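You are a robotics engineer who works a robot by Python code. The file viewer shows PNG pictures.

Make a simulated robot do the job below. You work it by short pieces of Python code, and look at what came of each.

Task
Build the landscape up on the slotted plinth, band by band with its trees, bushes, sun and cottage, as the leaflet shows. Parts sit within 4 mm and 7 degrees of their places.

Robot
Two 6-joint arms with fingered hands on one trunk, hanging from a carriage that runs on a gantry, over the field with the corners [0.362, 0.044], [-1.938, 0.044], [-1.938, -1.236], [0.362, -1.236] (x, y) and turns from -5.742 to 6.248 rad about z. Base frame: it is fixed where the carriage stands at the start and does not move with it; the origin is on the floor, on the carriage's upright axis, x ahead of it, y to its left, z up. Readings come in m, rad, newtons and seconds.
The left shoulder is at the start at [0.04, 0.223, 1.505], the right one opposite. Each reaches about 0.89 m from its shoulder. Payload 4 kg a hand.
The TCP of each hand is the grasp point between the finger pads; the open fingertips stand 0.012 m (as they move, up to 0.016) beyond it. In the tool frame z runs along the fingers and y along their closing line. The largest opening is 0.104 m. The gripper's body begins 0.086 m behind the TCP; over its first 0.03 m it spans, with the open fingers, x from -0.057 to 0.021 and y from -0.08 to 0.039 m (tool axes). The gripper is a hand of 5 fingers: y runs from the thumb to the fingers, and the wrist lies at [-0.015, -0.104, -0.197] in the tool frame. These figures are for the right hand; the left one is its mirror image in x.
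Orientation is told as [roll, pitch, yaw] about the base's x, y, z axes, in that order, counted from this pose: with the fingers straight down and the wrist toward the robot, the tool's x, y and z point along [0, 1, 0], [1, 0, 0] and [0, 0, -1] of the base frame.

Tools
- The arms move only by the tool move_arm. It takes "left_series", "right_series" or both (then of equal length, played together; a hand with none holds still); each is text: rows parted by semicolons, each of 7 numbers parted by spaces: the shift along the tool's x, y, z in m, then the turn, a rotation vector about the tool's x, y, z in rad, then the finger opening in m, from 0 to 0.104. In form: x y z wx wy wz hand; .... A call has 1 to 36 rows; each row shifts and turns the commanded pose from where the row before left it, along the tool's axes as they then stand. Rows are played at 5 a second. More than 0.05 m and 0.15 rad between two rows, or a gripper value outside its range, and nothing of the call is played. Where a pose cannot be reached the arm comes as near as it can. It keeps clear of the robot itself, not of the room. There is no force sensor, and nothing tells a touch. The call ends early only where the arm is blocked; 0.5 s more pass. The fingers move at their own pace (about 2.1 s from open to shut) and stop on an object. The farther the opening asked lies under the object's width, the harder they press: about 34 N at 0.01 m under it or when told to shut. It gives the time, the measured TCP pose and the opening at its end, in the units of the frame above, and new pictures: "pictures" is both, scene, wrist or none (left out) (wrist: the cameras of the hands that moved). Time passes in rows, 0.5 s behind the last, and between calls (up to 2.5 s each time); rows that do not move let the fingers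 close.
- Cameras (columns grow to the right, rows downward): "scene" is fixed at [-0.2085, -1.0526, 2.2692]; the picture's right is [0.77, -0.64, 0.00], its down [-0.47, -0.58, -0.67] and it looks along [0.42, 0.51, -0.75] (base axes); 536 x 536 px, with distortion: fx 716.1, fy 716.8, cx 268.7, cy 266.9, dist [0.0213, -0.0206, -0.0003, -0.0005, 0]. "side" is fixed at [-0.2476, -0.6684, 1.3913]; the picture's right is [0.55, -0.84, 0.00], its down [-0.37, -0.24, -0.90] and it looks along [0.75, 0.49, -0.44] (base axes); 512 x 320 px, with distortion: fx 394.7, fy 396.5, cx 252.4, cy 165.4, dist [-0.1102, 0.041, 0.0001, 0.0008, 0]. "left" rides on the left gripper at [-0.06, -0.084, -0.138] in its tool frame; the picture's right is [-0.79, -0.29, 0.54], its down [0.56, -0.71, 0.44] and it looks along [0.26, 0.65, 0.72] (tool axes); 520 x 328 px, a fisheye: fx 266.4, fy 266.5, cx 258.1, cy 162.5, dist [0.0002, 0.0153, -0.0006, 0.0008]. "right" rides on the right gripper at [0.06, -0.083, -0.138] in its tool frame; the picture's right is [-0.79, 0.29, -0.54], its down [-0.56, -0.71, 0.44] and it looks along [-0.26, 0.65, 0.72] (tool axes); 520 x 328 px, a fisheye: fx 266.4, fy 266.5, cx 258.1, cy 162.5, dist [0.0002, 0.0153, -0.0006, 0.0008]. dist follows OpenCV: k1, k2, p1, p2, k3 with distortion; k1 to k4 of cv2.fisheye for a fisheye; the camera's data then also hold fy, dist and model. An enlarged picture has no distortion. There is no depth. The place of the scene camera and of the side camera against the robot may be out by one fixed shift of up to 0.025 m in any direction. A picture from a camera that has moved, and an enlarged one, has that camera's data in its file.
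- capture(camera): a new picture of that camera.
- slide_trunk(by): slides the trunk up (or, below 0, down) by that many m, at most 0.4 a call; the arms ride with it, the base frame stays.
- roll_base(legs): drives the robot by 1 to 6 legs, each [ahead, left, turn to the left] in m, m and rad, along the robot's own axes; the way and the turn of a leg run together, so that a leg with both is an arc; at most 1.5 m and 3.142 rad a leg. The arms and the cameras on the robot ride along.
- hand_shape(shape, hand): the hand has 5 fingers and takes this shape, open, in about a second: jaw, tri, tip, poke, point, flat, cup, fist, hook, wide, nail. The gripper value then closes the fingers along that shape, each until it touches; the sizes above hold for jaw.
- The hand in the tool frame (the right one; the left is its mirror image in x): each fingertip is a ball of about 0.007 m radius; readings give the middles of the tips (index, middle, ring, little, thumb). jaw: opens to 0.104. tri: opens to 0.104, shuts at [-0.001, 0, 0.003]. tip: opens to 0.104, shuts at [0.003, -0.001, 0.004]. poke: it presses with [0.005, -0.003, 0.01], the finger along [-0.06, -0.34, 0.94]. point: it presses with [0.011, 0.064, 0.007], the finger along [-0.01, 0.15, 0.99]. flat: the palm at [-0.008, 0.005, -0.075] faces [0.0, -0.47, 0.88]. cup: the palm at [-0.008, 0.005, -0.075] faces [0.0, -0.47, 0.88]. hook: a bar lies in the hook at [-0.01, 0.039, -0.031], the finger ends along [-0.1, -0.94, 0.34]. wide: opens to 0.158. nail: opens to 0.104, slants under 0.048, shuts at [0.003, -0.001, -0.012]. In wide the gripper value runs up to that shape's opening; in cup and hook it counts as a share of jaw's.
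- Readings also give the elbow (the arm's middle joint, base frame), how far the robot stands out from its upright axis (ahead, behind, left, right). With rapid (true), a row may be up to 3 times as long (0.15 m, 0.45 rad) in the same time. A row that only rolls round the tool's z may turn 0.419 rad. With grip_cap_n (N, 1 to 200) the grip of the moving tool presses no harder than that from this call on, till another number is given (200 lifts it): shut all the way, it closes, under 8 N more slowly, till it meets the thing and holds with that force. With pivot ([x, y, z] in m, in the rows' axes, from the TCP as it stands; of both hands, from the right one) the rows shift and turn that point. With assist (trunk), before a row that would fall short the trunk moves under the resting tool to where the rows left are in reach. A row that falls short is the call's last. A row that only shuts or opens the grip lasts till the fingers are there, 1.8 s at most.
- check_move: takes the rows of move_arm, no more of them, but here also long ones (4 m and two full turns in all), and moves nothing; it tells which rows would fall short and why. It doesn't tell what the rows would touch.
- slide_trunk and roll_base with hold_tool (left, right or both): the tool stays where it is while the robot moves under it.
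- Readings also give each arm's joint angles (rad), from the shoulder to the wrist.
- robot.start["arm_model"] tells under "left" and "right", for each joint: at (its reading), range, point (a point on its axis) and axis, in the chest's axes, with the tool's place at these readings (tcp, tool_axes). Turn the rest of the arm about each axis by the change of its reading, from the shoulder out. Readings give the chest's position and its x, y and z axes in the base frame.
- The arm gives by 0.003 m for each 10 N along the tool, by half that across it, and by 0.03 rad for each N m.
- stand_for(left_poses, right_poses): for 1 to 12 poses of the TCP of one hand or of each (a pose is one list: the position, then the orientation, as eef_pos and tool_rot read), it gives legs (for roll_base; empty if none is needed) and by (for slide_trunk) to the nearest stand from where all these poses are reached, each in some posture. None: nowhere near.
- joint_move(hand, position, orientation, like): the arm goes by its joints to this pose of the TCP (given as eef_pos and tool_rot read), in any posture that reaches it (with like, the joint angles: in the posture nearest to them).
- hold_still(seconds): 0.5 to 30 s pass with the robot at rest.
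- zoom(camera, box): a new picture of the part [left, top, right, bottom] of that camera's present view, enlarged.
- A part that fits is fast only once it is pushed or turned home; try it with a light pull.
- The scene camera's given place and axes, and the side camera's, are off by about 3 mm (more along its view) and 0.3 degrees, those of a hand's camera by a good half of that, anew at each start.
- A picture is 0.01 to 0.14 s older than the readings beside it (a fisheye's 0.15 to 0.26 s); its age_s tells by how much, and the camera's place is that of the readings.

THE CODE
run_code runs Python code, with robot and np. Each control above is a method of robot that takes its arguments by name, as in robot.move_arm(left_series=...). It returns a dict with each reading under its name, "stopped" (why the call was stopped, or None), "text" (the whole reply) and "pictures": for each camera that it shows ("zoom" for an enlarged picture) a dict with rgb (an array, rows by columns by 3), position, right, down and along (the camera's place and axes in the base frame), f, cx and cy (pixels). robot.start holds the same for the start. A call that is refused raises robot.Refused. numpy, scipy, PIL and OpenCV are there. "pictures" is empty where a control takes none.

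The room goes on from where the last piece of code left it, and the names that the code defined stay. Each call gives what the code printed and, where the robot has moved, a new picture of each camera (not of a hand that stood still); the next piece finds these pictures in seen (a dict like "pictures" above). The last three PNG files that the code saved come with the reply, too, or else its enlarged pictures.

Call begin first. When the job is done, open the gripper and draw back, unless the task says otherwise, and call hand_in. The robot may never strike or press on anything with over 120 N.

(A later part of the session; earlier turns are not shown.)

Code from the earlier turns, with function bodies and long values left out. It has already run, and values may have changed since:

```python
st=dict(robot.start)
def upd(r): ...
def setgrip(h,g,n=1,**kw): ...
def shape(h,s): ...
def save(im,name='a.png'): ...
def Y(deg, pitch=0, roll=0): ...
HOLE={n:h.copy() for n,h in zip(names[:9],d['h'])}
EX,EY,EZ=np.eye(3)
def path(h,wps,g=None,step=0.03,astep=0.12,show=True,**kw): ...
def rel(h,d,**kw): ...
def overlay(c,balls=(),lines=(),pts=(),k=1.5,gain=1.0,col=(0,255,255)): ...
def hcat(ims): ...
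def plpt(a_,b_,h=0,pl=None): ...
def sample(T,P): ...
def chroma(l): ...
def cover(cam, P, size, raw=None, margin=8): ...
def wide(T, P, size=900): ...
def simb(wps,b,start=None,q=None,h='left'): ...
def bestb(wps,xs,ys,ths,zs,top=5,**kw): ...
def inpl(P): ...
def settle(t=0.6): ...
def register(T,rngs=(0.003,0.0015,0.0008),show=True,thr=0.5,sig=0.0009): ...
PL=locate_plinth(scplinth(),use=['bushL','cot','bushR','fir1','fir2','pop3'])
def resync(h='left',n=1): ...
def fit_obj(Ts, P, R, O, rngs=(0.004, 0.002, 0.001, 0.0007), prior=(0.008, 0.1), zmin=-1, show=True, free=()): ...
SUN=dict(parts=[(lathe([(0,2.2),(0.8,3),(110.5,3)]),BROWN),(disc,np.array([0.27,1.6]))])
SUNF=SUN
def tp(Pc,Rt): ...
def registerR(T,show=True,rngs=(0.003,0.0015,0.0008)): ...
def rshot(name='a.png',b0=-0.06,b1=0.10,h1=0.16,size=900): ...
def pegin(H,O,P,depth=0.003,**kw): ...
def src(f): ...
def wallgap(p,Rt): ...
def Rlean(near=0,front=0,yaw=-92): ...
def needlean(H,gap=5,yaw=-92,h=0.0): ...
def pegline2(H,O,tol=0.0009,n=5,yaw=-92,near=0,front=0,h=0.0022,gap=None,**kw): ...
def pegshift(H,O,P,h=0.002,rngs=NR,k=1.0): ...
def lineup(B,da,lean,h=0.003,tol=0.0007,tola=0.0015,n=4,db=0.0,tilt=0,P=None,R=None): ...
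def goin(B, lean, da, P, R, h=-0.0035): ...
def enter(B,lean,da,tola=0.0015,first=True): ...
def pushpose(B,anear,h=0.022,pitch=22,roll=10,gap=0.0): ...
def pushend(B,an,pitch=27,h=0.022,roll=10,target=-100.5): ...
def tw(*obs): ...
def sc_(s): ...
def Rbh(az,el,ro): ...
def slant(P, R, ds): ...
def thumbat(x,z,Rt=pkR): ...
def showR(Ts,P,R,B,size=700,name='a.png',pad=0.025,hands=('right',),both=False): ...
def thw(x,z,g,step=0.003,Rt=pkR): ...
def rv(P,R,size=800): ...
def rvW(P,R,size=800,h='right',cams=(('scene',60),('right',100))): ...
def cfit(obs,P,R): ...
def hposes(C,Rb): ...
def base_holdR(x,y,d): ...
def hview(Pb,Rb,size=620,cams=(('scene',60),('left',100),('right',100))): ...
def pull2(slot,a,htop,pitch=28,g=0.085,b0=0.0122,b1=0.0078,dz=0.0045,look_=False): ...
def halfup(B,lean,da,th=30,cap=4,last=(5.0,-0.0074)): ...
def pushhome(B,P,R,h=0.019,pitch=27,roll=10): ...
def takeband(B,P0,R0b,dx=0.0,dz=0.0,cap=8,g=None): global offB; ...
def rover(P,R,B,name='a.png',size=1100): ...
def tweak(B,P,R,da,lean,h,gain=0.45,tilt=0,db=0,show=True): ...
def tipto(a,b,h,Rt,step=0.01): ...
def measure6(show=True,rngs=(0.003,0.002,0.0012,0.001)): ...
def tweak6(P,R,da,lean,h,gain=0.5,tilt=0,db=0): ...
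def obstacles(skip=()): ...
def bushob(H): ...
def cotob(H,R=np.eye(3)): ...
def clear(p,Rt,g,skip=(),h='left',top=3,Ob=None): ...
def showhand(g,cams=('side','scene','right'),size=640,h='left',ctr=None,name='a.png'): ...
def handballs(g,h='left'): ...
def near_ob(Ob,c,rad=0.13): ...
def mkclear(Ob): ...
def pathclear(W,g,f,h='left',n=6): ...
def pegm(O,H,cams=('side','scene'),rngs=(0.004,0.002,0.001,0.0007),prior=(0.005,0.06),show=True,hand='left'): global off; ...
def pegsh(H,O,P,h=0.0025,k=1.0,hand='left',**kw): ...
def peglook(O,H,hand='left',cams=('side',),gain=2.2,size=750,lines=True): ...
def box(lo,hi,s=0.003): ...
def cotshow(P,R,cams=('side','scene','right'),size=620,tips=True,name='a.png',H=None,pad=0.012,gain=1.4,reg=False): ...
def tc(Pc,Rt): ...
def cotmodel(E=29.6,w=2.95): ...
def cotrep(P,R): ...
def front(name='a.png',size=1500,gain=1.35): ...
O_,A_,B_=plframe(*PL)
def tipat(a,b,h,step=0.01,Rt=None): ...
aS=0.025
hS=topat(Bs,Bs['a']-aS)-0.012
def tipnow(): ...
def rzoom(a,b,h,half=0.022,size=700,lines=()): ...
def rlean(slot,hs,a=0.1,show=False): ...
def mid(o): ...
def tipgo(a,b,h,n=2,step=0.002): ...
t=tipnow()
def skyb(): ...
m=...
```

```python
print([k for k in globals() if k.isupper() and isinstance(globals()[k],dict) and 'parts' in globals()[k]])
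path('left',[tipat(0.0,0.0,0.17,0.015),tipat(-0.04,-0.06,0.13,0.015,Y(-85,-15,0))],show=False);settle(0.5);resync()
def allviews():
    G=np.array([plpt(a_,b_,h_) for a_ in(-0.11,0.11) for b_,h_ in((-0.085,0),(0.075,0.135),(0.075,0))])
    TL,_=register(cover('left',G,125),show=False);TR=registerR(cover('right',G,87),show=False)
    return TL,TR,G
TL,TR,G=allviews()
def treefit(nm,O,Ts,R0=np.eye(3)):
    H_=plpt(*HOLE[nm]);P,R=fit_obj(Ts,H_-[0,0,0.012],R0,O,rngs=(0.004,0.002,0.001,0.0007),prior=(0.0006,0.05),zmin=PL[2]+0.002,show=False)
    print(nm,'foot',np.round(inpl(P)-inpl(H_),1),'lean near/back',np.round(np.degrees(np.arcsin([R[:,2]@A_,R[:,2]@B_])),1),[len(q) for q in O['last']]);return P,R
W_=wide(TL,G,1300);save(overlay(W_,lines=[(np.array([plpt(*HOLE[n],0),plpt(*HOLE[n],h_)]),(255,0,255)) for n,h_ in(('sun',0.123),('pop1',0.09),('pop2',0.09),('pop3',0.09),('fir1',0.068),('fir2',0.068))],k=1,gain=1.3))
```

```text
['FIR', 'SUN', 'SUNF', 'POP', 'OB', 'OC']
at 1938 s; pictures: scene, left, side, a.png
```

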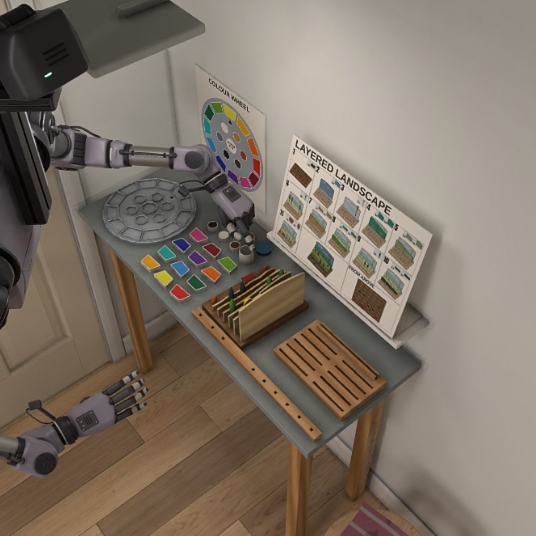

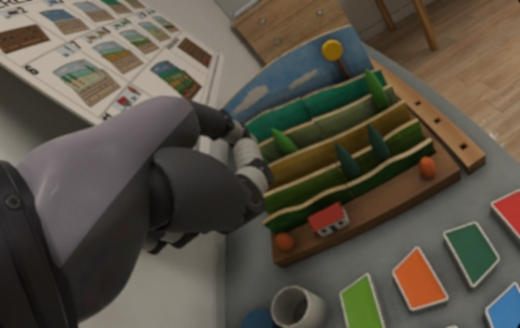

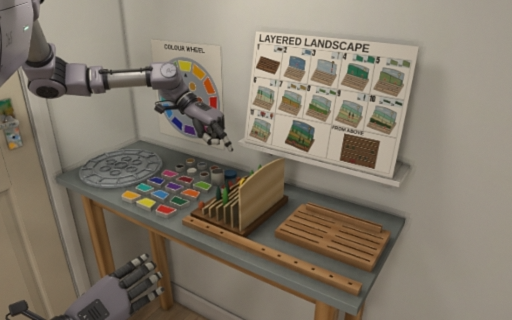

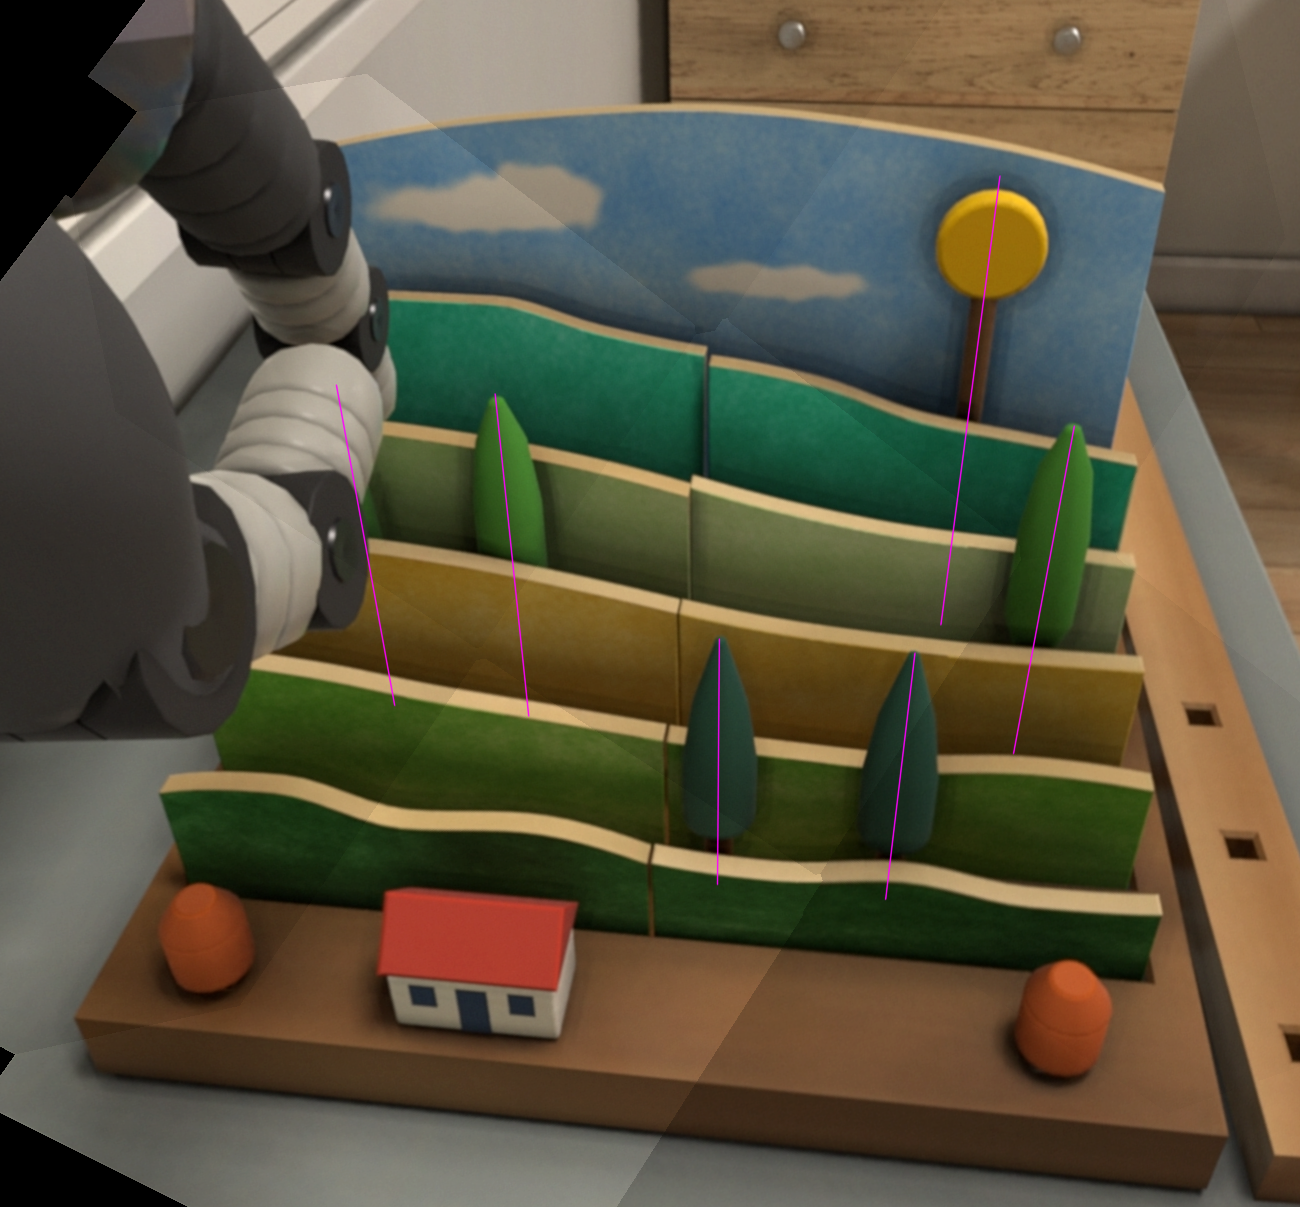

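```python
def sunb():
    a,bb=HOLE['sun'];G=np.array([plpt(a,bb+d,h_) for d in(-0.015,0.015) for h_ in(0.085,0.115)]);T=cover('right',G,60);bs=np.arange(-0.010,0.0101,0.0001)
    X=np.array([[plpt(a,bb+d,h_) for d in bs] for h_ in(0.089,0.091,0.093)]);C=np.nanmean(sample(T,X),0);ch=chroma(C);k=np.where(ch[:,0]>0.18)[0]
    k=k[C.mean(1)[k]<np.log(90)];return round(float(bs[k[0]]+bs[k[-1]])*500,1),round(float(bs[k[-1]]-bs[k[0]])*1000,1)
print(sunb())
RtP=Y(-92,-15,4);aN=HOLE['sun'][0]
path('left',[tipat(0.02,0.0,0.16,0.02),tipat(aN,0.045,0.15,0.012),tipat(aN,0.0572,0.134,0.004)],show=False);settle(0.5)
print(tipgo(aN*1000,57.2,132.5))
save(rzoom(aN,0.06,0.12,size=900))
```

```text
(-3.1, 5.0)
[ 60.1  56.6 133.3]
at 1945 s; pictures: scene, left, side, a.png
```

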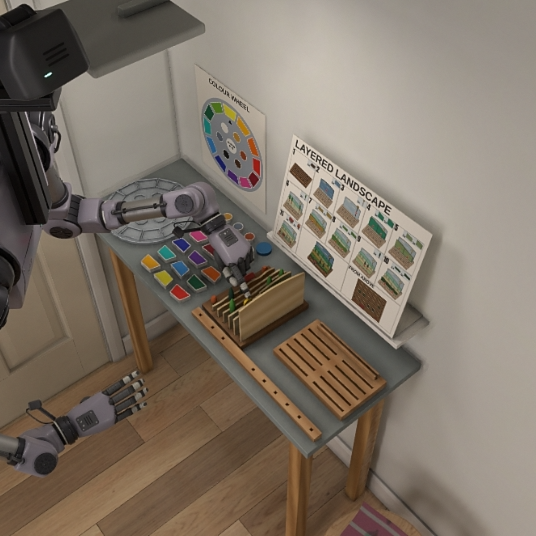

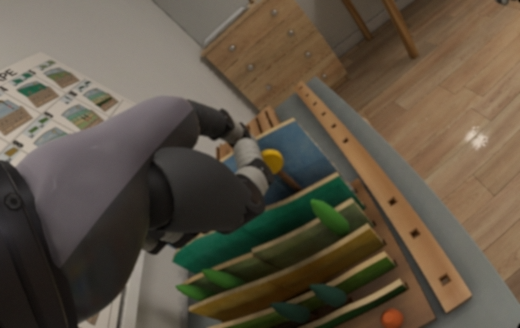

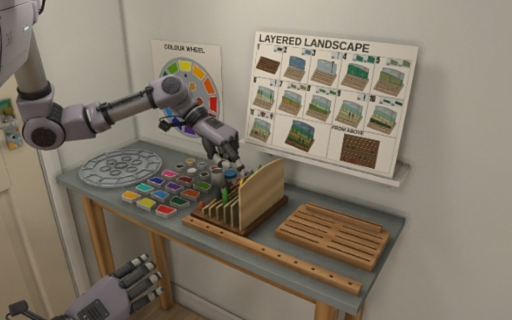

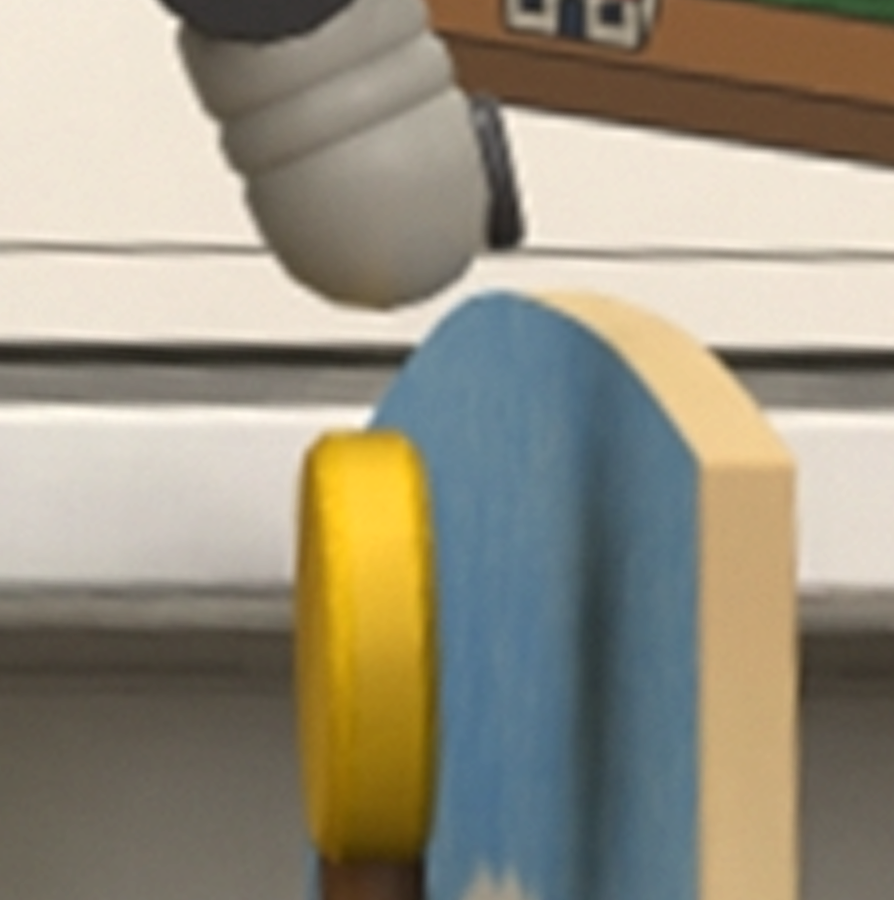

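```python
def dragtop(mfn,target,k,htouch,tol=0.45,extra=None):
    t=tipnow();rel('left',[0,0,(htouch-1.2-t[2])/1000],step=0.001,show=False);settle(0.5);t=tipnow()
    if t[2]>htouch-0.6: rel('left',[0,0,-0.0008],step=0.001,show=False);settle(0.5)
    m=mfn();print('down',np.round(tipnow(),1),m)
    for i in range(5):
        e=(target-m)*k
        if abs(e)<tol: break
        rel('left',B_*np.clip(e,-3.5,3.5)/1000*0.85,step=0.001,show=False);settle(0.5);m1=mfn();print(np.round(tipnow(),1),m1)
        if abs(e)>2 and abs(m1-m)<0.3: print('not following');return False
        m=m1
    return abs((target-m)*k)<0.9
def unload(mfn,n=8):
    for i in range(n):
        rel('left',[0,0,0.0006],step=0.0003,show=False);print(np.round(tipnow(),1),mfn(),end=' | ')
    rel('left',[0,0,0.01],step=0.002,show=False);settle(1.5);print('\nfree',mfn())
rel('left',A_*0.001-B_*0.0005,step=0.001,show=False)
f=lambda:sunb()[0];ok=dragtop(f,0.3,1.28,126.3);im=rzoom(aN,0.06,0.12,size=800)
if ok: unload(f)
print(skyb());save(hcat([im,rshot(None,b0=-0.02,b1=0.09,h1=0.145,size=1000)]))
```

```text
down [ 62.9  55.9 124.7] -3.6
[ 62.8  60.2 125.8] -1.0
[ 64.   60.3 125.7] -0.3
[ 62.7  61.3 126.8] 0.1
[ 63.4  61.9 127. ] 0.1 | [ 63.2  61.9 127.2] -6.8 | [ 62.5  61.6 128.2] -6.8 | [ 62.4  61.5 128.4] -6.8 | [ 62.4  61.5 128.4] -6.8 | [ 64.1  61.8 129.6] -6.8 | [ 64.1  61.8 129.8] -6.8 | [ 62.7  62.5 131.1] -6.8 | 
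free -6.8
0.7
at 1960 s; pictures: scene, left, side, a.png
```

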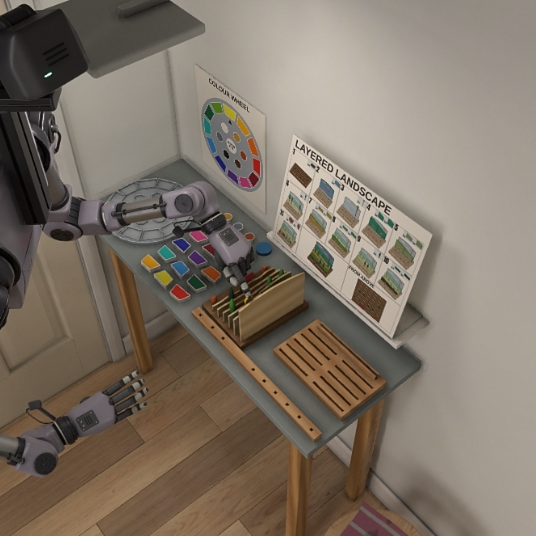

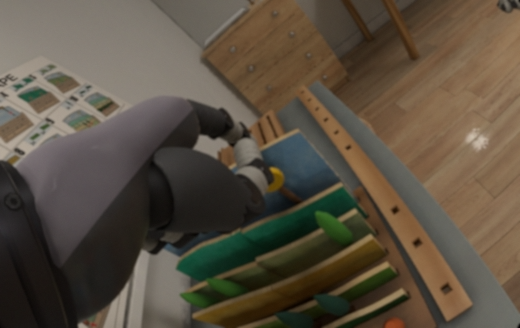

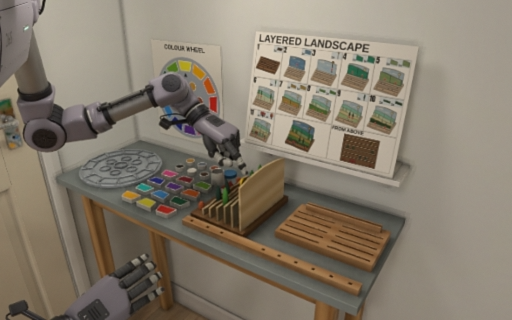

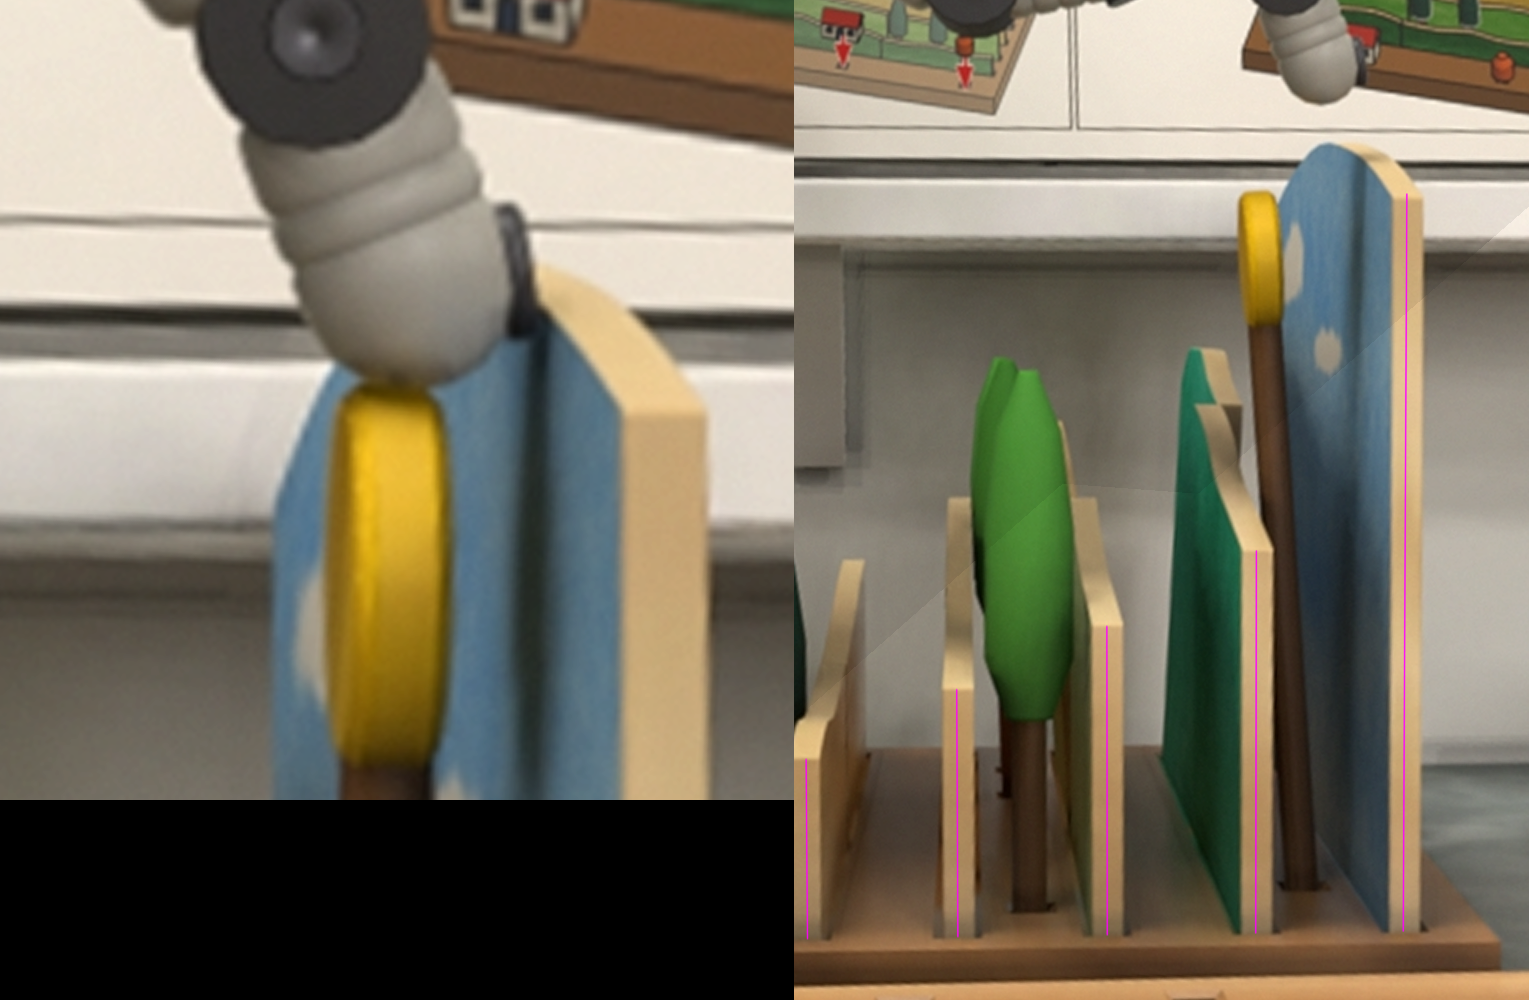

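```python
path('left',[tipat(0.05,0.02,0.155,0.012),tipat(0.0,-0.02,0.135,0.015)],show=False);settle(0.5);resync()
def sunpos(show=True):
    a,bb=HOLE['sun'];m=sunb()[0]/1000;bd=bb+m*121/103-0.003
    G=np.array([plpt(a+d,bd,h_) for d in(-0.025,0.025) for h_ in(0.06,0.13)]);G2=np.array([plpt(a_,b_,0) for a_ in(-0.0,0.11) for b_ in(-0.085,0.0)])
    T,_=register(cover('left',np.vstack([G,G2]),125),show=False)
    aa=np.arange(-0.025,0.025,0.0002);hh=np.arange(0.09,0.13,0.0002);X=plpt(a,bd,0)+aa[None,:,None]*A_+hh[:,None,None]*np.array(EZ);C=sample(T,X);ch=chroma(C);yel=(ch[...,1]>1.0)&(ch[...,0]<0.6)
    cols=np.where(yel.sum(0)>5)[0];rows=np.where(yel.sum(1)>5)[0];r=(round((aa[cols[0]]+aa[cols[-1]])*500,1),round((aa[cols[-1]]-aa[cols[0]])*1000,1),round(hh[rows[0]]*1000,1))
    if show: print('sun disc: da',r[0],'width',r[1],'bottom h',r[2],'db',round(m*1000*121/103,1));save(overlay(wide(T,G,800),lines=[(np.array([plpt(a,bb,0),plpt(a,bb,0.1205)]),(255,0,255))],k=1,gain=1.3))
    return r[0]
sunpos()
```

```text
sun disc: da -5.1 width 22.6 bottom h 97.4 db -8.0
at 1963 s; pictures: scene, left, side, a.png
```

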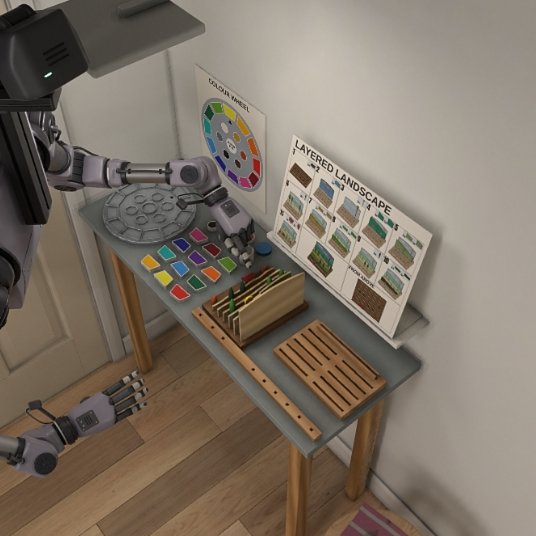

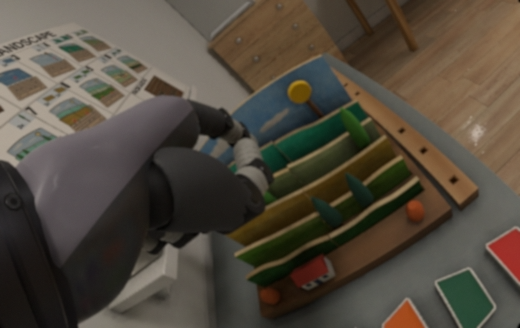

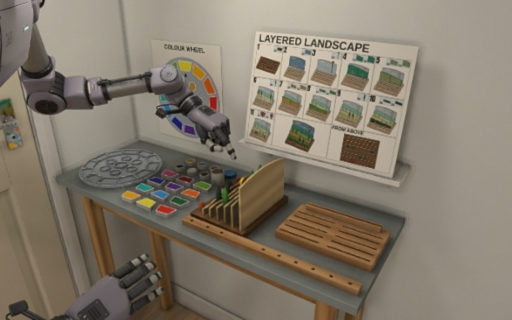

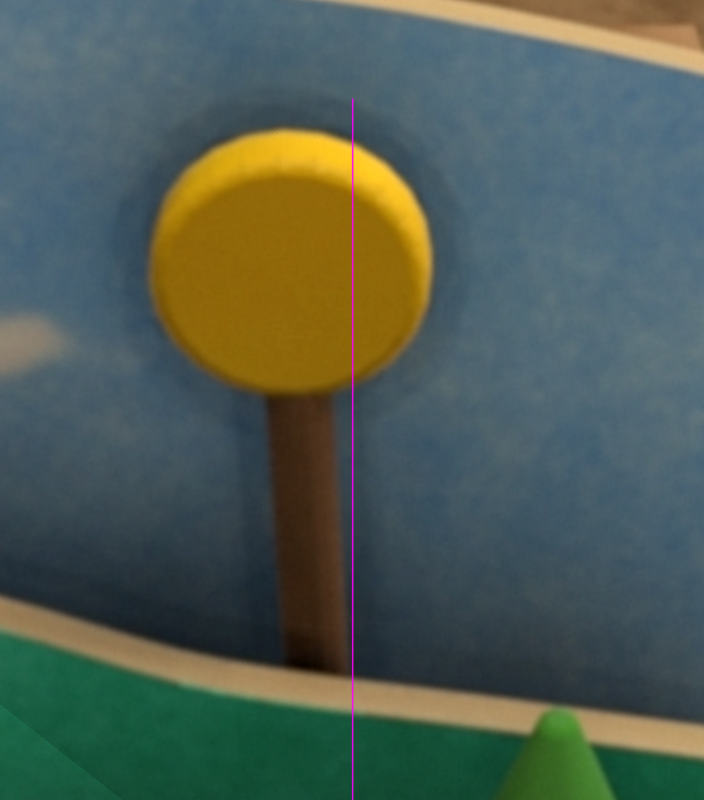

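```python
def suna():
    a,bb=HOLE['sun'];m=sunb()[0]/1000;bd=bb+m*121/103-0.001
    G=np.array([plpt(a+d,bd,h_) for d in(-0.025,0.025) for h_ in(0.06,0.13)]);G2=np.array([plpt(a_,b_,0) for a_ in(0.02,0.11) for b_ in(-0.06,0.0)])
    T,_=register(cover('left',np.vstack([G,G2]),125),show=False)
    aa=np.arange(-0.025,0.025,0.0002);hh=np.arange(0.09,0.13,0.0002);X=plpt(a,bd,0)+aa[None,:,None]*A_+hh[:,None,None]*np.array(EZ);C=sample(T,X);ch=chroma(C);yel=(ch[...,1]>1.0)&(ch[...,0]<0.6)
    cols=np.where(yel.sum(0)>8)[0];globals()['SUNIM']=overlay(wide(T,G,700),lines=[(np.array([plpt(a,bb,0),plpt(a,bb,0.1205)]),(255,0,255))],k=1,gain=1.3)
    return round(aa[cols[-1]]*1000-11.3,1),round(m*1000*121/103,1)
print(suna())
path('left',[tipat(0.032,0.02,0.125,0.012),tipat(0.032,0.035,0.110,0.006),tipat(0.032,0.0525,0.109,0.004)],show=False);settle(0.5)
print(np.round(tipnow(),1),suna());save(hcat([SUNIM,rzoom(aN,0.055,0.11,size=700)]))
```

```text
(np.float64(-5.1), -8.0)
[ 30.   52.  109.5] (np.float64(-4.7), -8.1)
at 1967 s; pictures: scene, left, side, a.png
```

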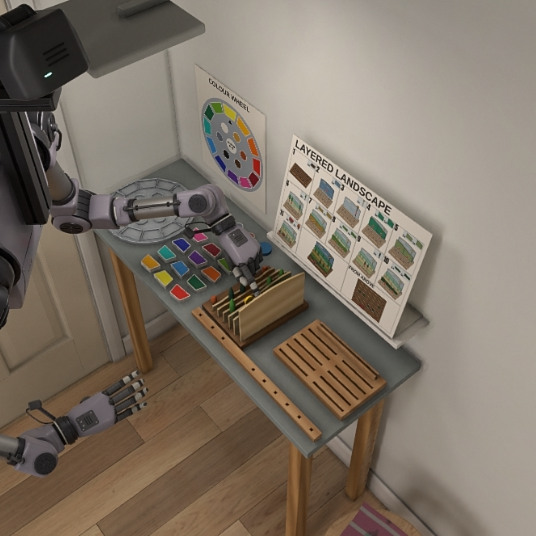

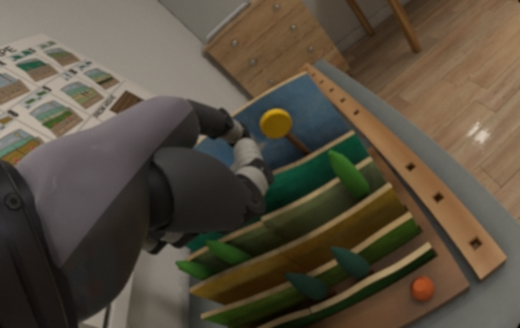

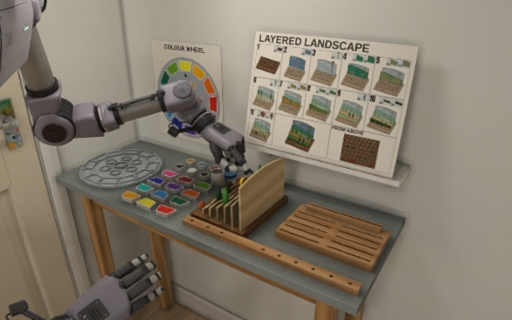

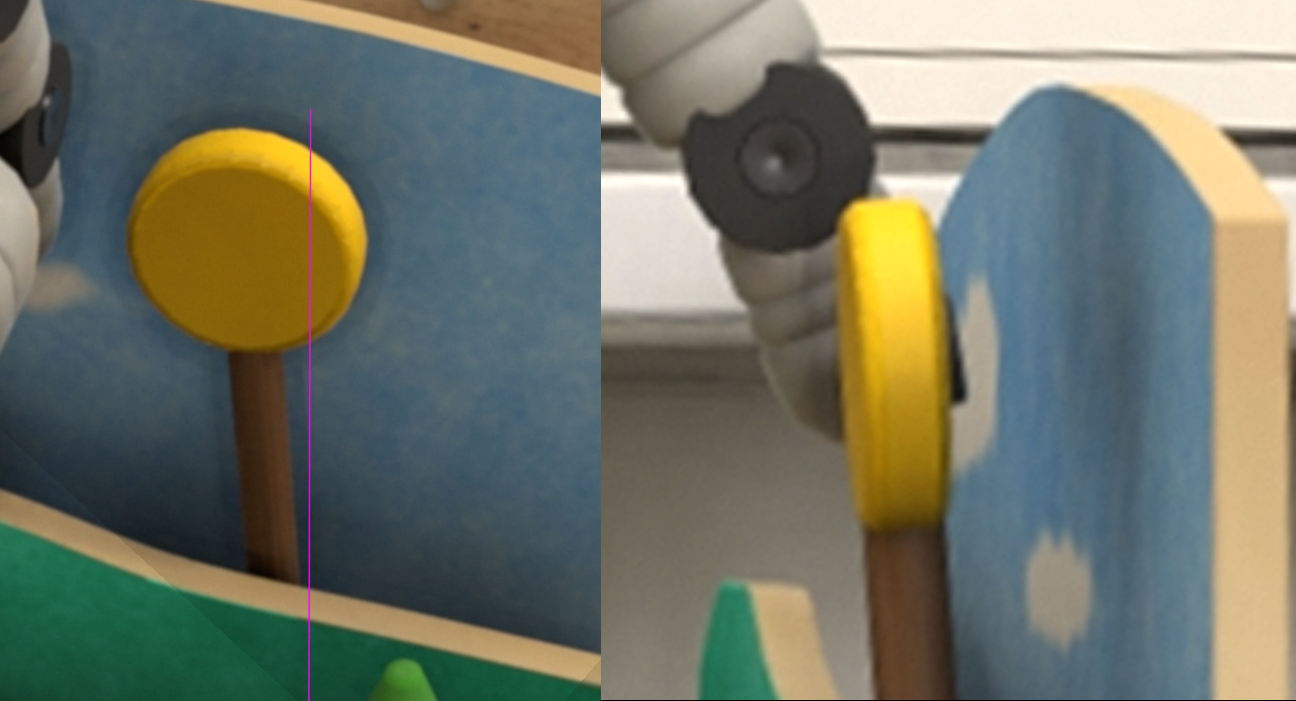

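```python
rel('left',A_*0.005+B_*0.0007,step=0.0015,show=False);settle(0.5);print(np.round(tipnow(),1),suna())
for i in range(14):
    rel('left',A_*0.0008,step=0.0004,show=False);s_=suna();print(np.round(tipnow(),1),s_)
    if s_[0]>-1.0: break
save(hcat([SUNIM,rzoom(aN,0.055,0.11,size=700)]))
```

```text
[ 34.   54.1 109.3] (np.float64(-4.5), -8.0)
[ 35.5  52.3 108.1] (np.float64(-4.9), -8.2)
[ 34.8  54.3 108.4] (np.float64(-4.5), -8.0)
[ 34.8  54.3 108.4] (np.float64(-4.5), -8.1)
[ 36.2  55.  109.6] (np.float64(-4.1), -8.1)
[ 36.6  53.5 108.6] (np.float64(-4.1), -8.2)
[ 39.1  52.8 108.2] (np.float64(-2.3), -8.3)
[ 38.8  53.  107.1] (np.float64(-1.9), -7.9)
[ 39.8  54.  109.1] (np.float64(-0.3), -7.4)
at 1973 s; pictures: scene, left, side, a.png
```

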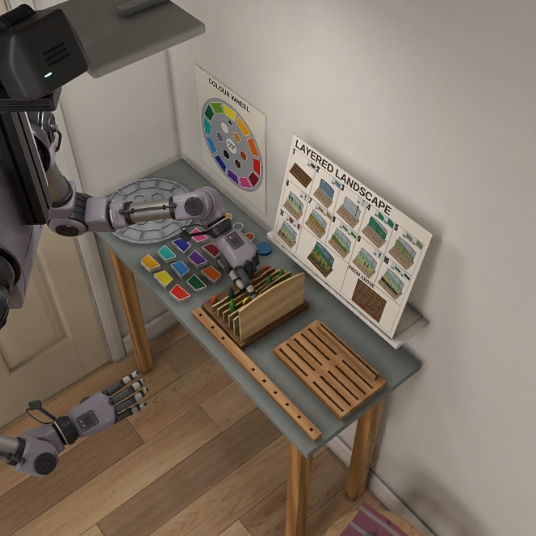

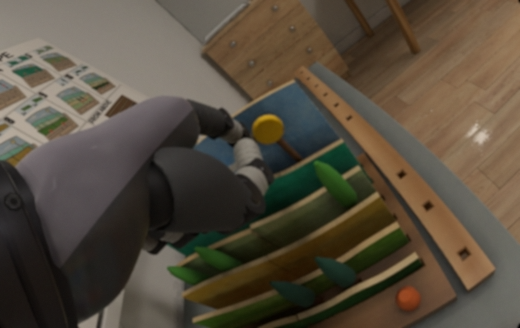

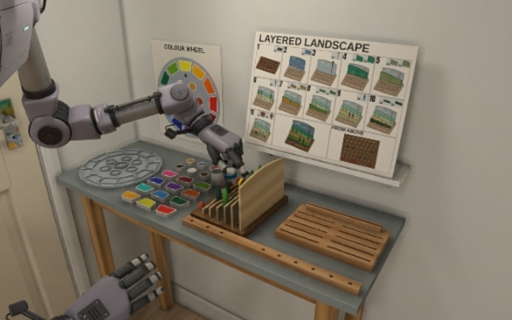

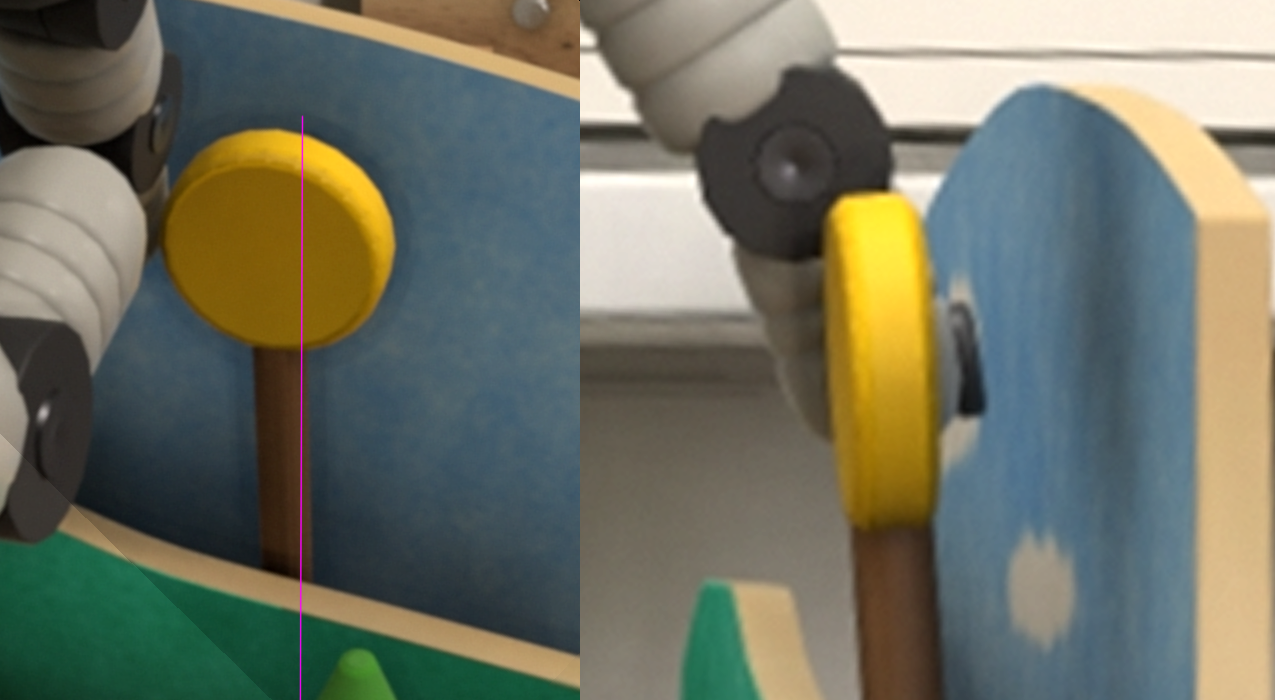

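```python
rel('left',-A_*0.005,step=0.001,show=False);settle(0.5);print(suna())
path('left',[tipat(0.034,0.033,0.109,0.004),tipat(0.060,0.033,0.108,0.005)],show=False);settle(0.5);print(np.round(tipnow(),1),sunb())
rel('left',B_*0.004,step=0.001,show=False);settle(0.5);print(np.round(tipnow(),1),sunb())
save(rzoom(aN,0.05,0.11,size=800))
```

```text
(np.float64(-0.3), -7.8)
[ 56.6  33.4 107.2] (-6.5, 5.2)
[ 57.   38.4 106.7] (-6.6, 5.3)
at 1980 s; pictures: scene, left, side, a.png
```

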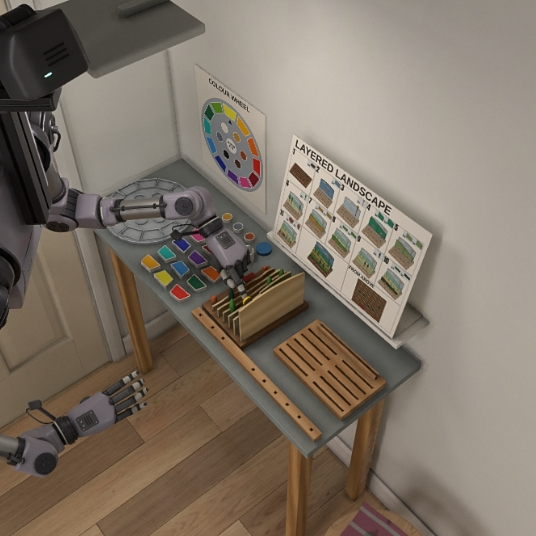

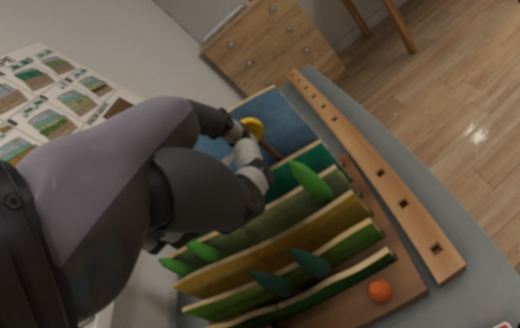

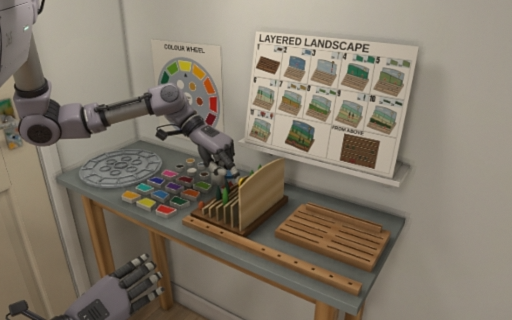

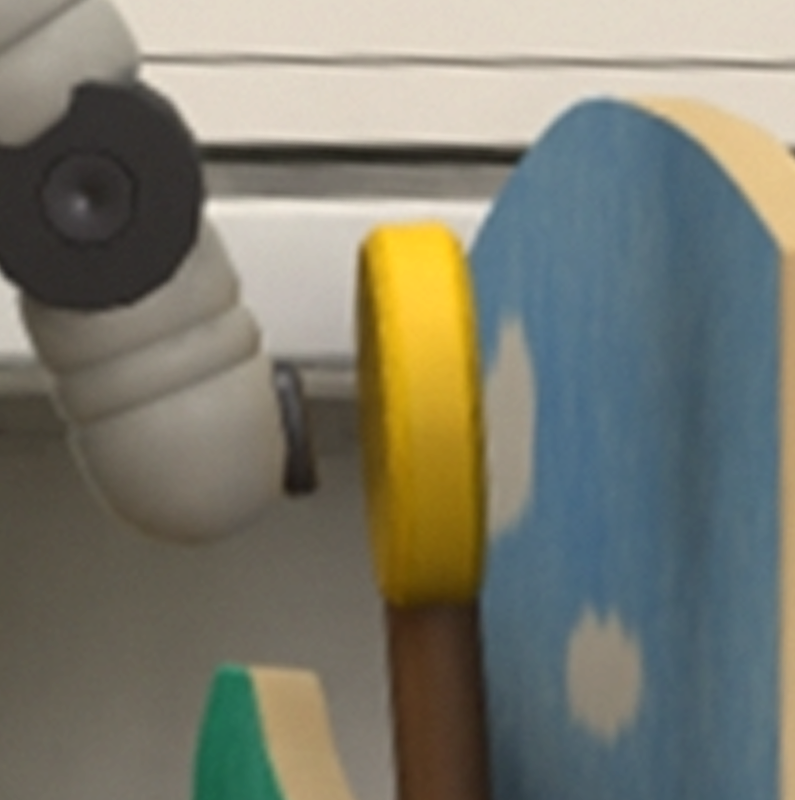

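```python
rel('left',A_*0.002+B_*0.002,step=0.001,show=False);settle(0.5)
for i in range(22):
    rel('left',B_*0.0007,step=0.00035,show=False);m=sunb()[0];print(np.round(tipnow(),1),m)
    if m>-0.7: break
settle(1.0);print(sunb());save(rzoom(aN,0.055,0.11,size=800))
```

```text
[ 58.4  41.4 106.5] -6.5
[ 58.2  41.4 106.6] -6.6
[ 58.5  41.7 107.1] -6.8
[ 58.6  44.5 106.3] -6.3
[ 58.6  44.6 106.4] -6.5
[ 58.4  43.4 106.6] -5.7
[ 58.6  44.8 105.7] -5.8
[ 58.3  45.2 106.6] -5.2
[ 58.9  47.  106. ] -4.1
[ 58.   46.  103.8] -3.3
[ 57.6  46.6 105.3] -3.0
[ 58.8  48.  105.6] -2.2
[ 57.9  48.8 105.1] -1.7
[ 57.8  48.8 105.3] -0.9
[ 59.2  49.3 104.5] -0.8
[ 58.6  51.5 102.2] -0.1
(0.5, 4.6)
at 1995 s; pictures: scene, left, side, a.png
```

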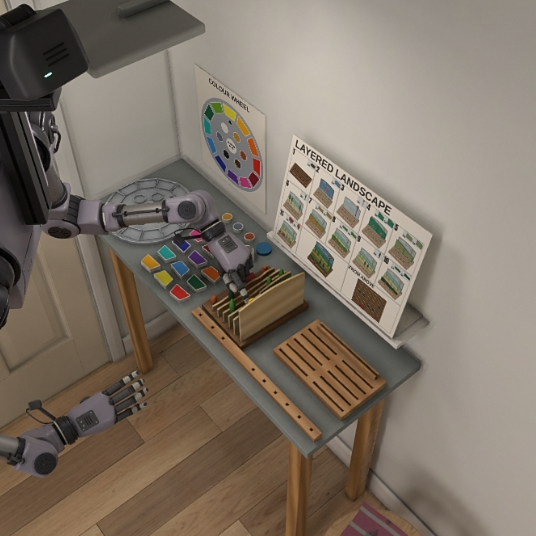

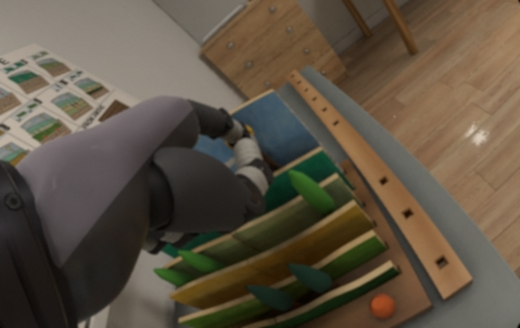

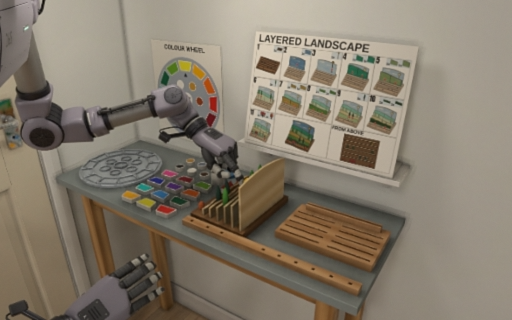

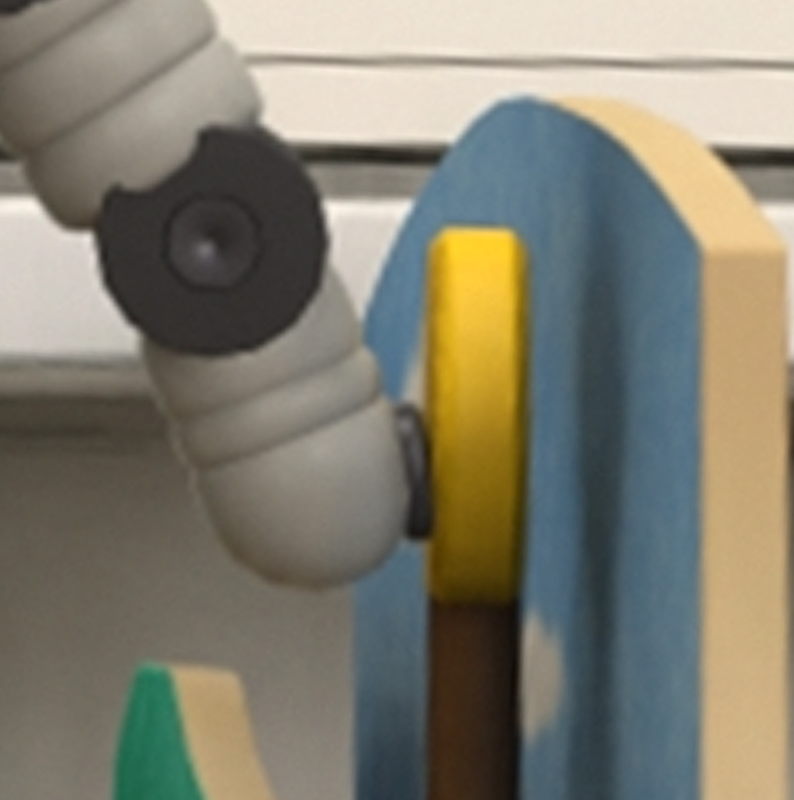

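```python
rel('left',-B_*0.004,step=0.0005,show=False);rel('left',-B_*0.012+[0,0,0.005],step=0.003,show=False);settle(0.5);print(sunb())
path('left',[tipat(0.03,0.0,0.135,0.012),tipat(0.0,-0.02,0.135,0.015)],show=False);settle(0.5);resync();print(suna(),skyb())
print([ (np.round(v.min(0)*1000,1),np.round(v.max(0)*1000,1),len(v)) for v,_ in SUN['parts']],[ (np.round(v.min(0)*1000,1),np.round(v.max(0)*1000,1),len(v)) for v,_ in SUNF['parts']])
a,bb=HOLE['sun'];Gs=np.array([plpt(a+d,bb+e,h_) for d in(-0.016,0.016) for e in(-0.012,0.012) for h_ in(0.092,0.125)])
Tsun=[cover(c,Gs,s_) for c,s_ in(('scene',50),('side',60),('right',60))]
save(hcat([overlay(wide(T,Gs,600),lines=[],k=1,gain=1.3) for T in Tsun]))
```

```text
(0.4, 4.7)
(np.float64(-7.5), 0.6) 0.6
[(array([-3., -3.,  0.]), array([  3. ,   3. , 110.5]), 96), (array([ -3. , -12. , 109.7]), array([  3. ,  12. , 133.7]), 128)] [(array([-3., -3.,  0.]), array([  3. ,   3. , 110.5]), 96), (array([ -3. , -12. , 109.7]), array([  3. ,  12. , 133.7]), 128)]
at 2001 s; pictures: scene, left, side, a.png
```

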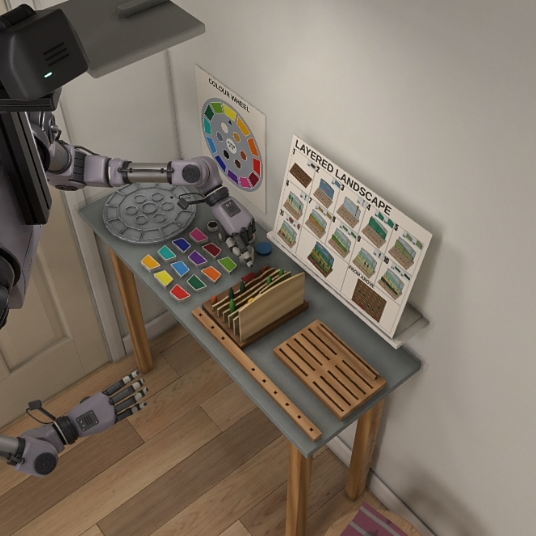

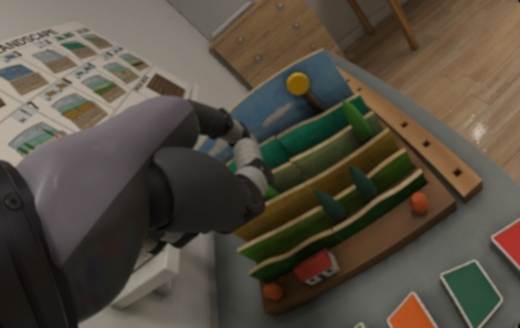

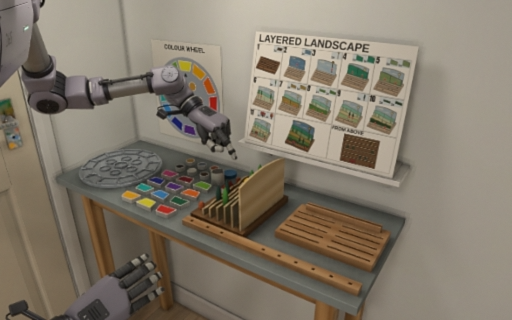

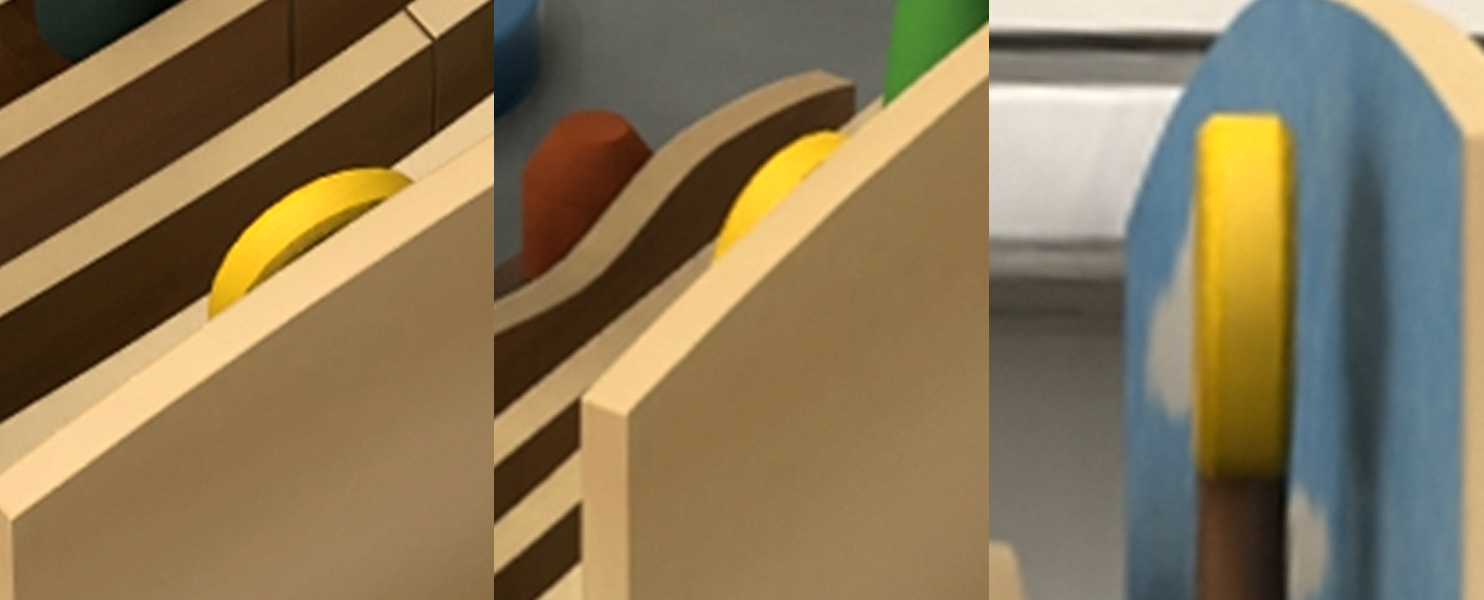

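```python
path('left',[tp([0.45,-0.05,1.03],Y(-92,-10,0))],show=False);shape('left','tip');setgrip('left',0.0226,n=3);settle(0.5);TIP22=np.array(st['left_fingertips']);print(TIP22[[0,4]],st['left_opening'])
midS=(TIP22[0]+TIP22[4])/2;dv=TIP22[0]-TIP22[4];dyS=np.degrees(np.arctan2(-dv[0],dv[1]));print(midS,dyS)
def ts(Pc,Rt): return (np.array(Pc)-Rt@midS,Rt)
aN,bN=HOLE['sun'];RtS=Y(-2+dyS,0,-14);q0=np.array(st['left_joint angles'])
fS=mkclear(obstacles(('sun','sundisc')))
print(fS(*ts(plpt(aN-0.007,bN,0.110),RtS),0.034,top=3))
w0=tp([0.43,-0.08,1.03],Y(-92,-10,0));w1=ts([0.44,-0.10,1.02],RtS)
print(simb([w1],(-0.2,-0.02,-45,1.41),start=w0,q=q0))
KS_=bestb([ts(plpt(aN,bN,0.16),RtS),ts(plpt(aN,bN,0.105),RtS)],[-0.24,-0.2,-0.16],[-0.14,-0.1,-0.06,-0.02],[-52,-45],[1.41],start=w1,q=np.array([-0.23,0.086,0,1.62,-0.942,-0.915,1.274]),top=4)
```

```text
[[-0.0067  0.0164  0.0039]
 [ 0.0004 -0.0194  0.0034]] 0.0235
[-0.0032 -0.0015  0.0036] 11.217569663892796
[(0.6, 'sky', 2), (22.1, 'tealR', 1), (32.8, 'tealL', 1)]
(np.float64(0.8246883091312888), (np.float64(0.08246883091312888), np.float64(0.5136817355200896), np.float64(4.0822275392247245e-05), np.float64(0.2616465415282078)))
0.96 [0.096 0.594 0.    0.198] (-0.24, -0.02, -52, 1.41)
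0.92 [0.092 0.597 0.    0.203] (-0.24, -0.1, -45, 1.41)
0.9 [0.11  0.522 0.    0.121] (-0.24, -0.06, -45, 1.41)
0.89 [0.089 0.505 0.    0.133] (-0.2, -0.02, -52, 1.41)
at 2006 s; pictures: scene, left, side
```

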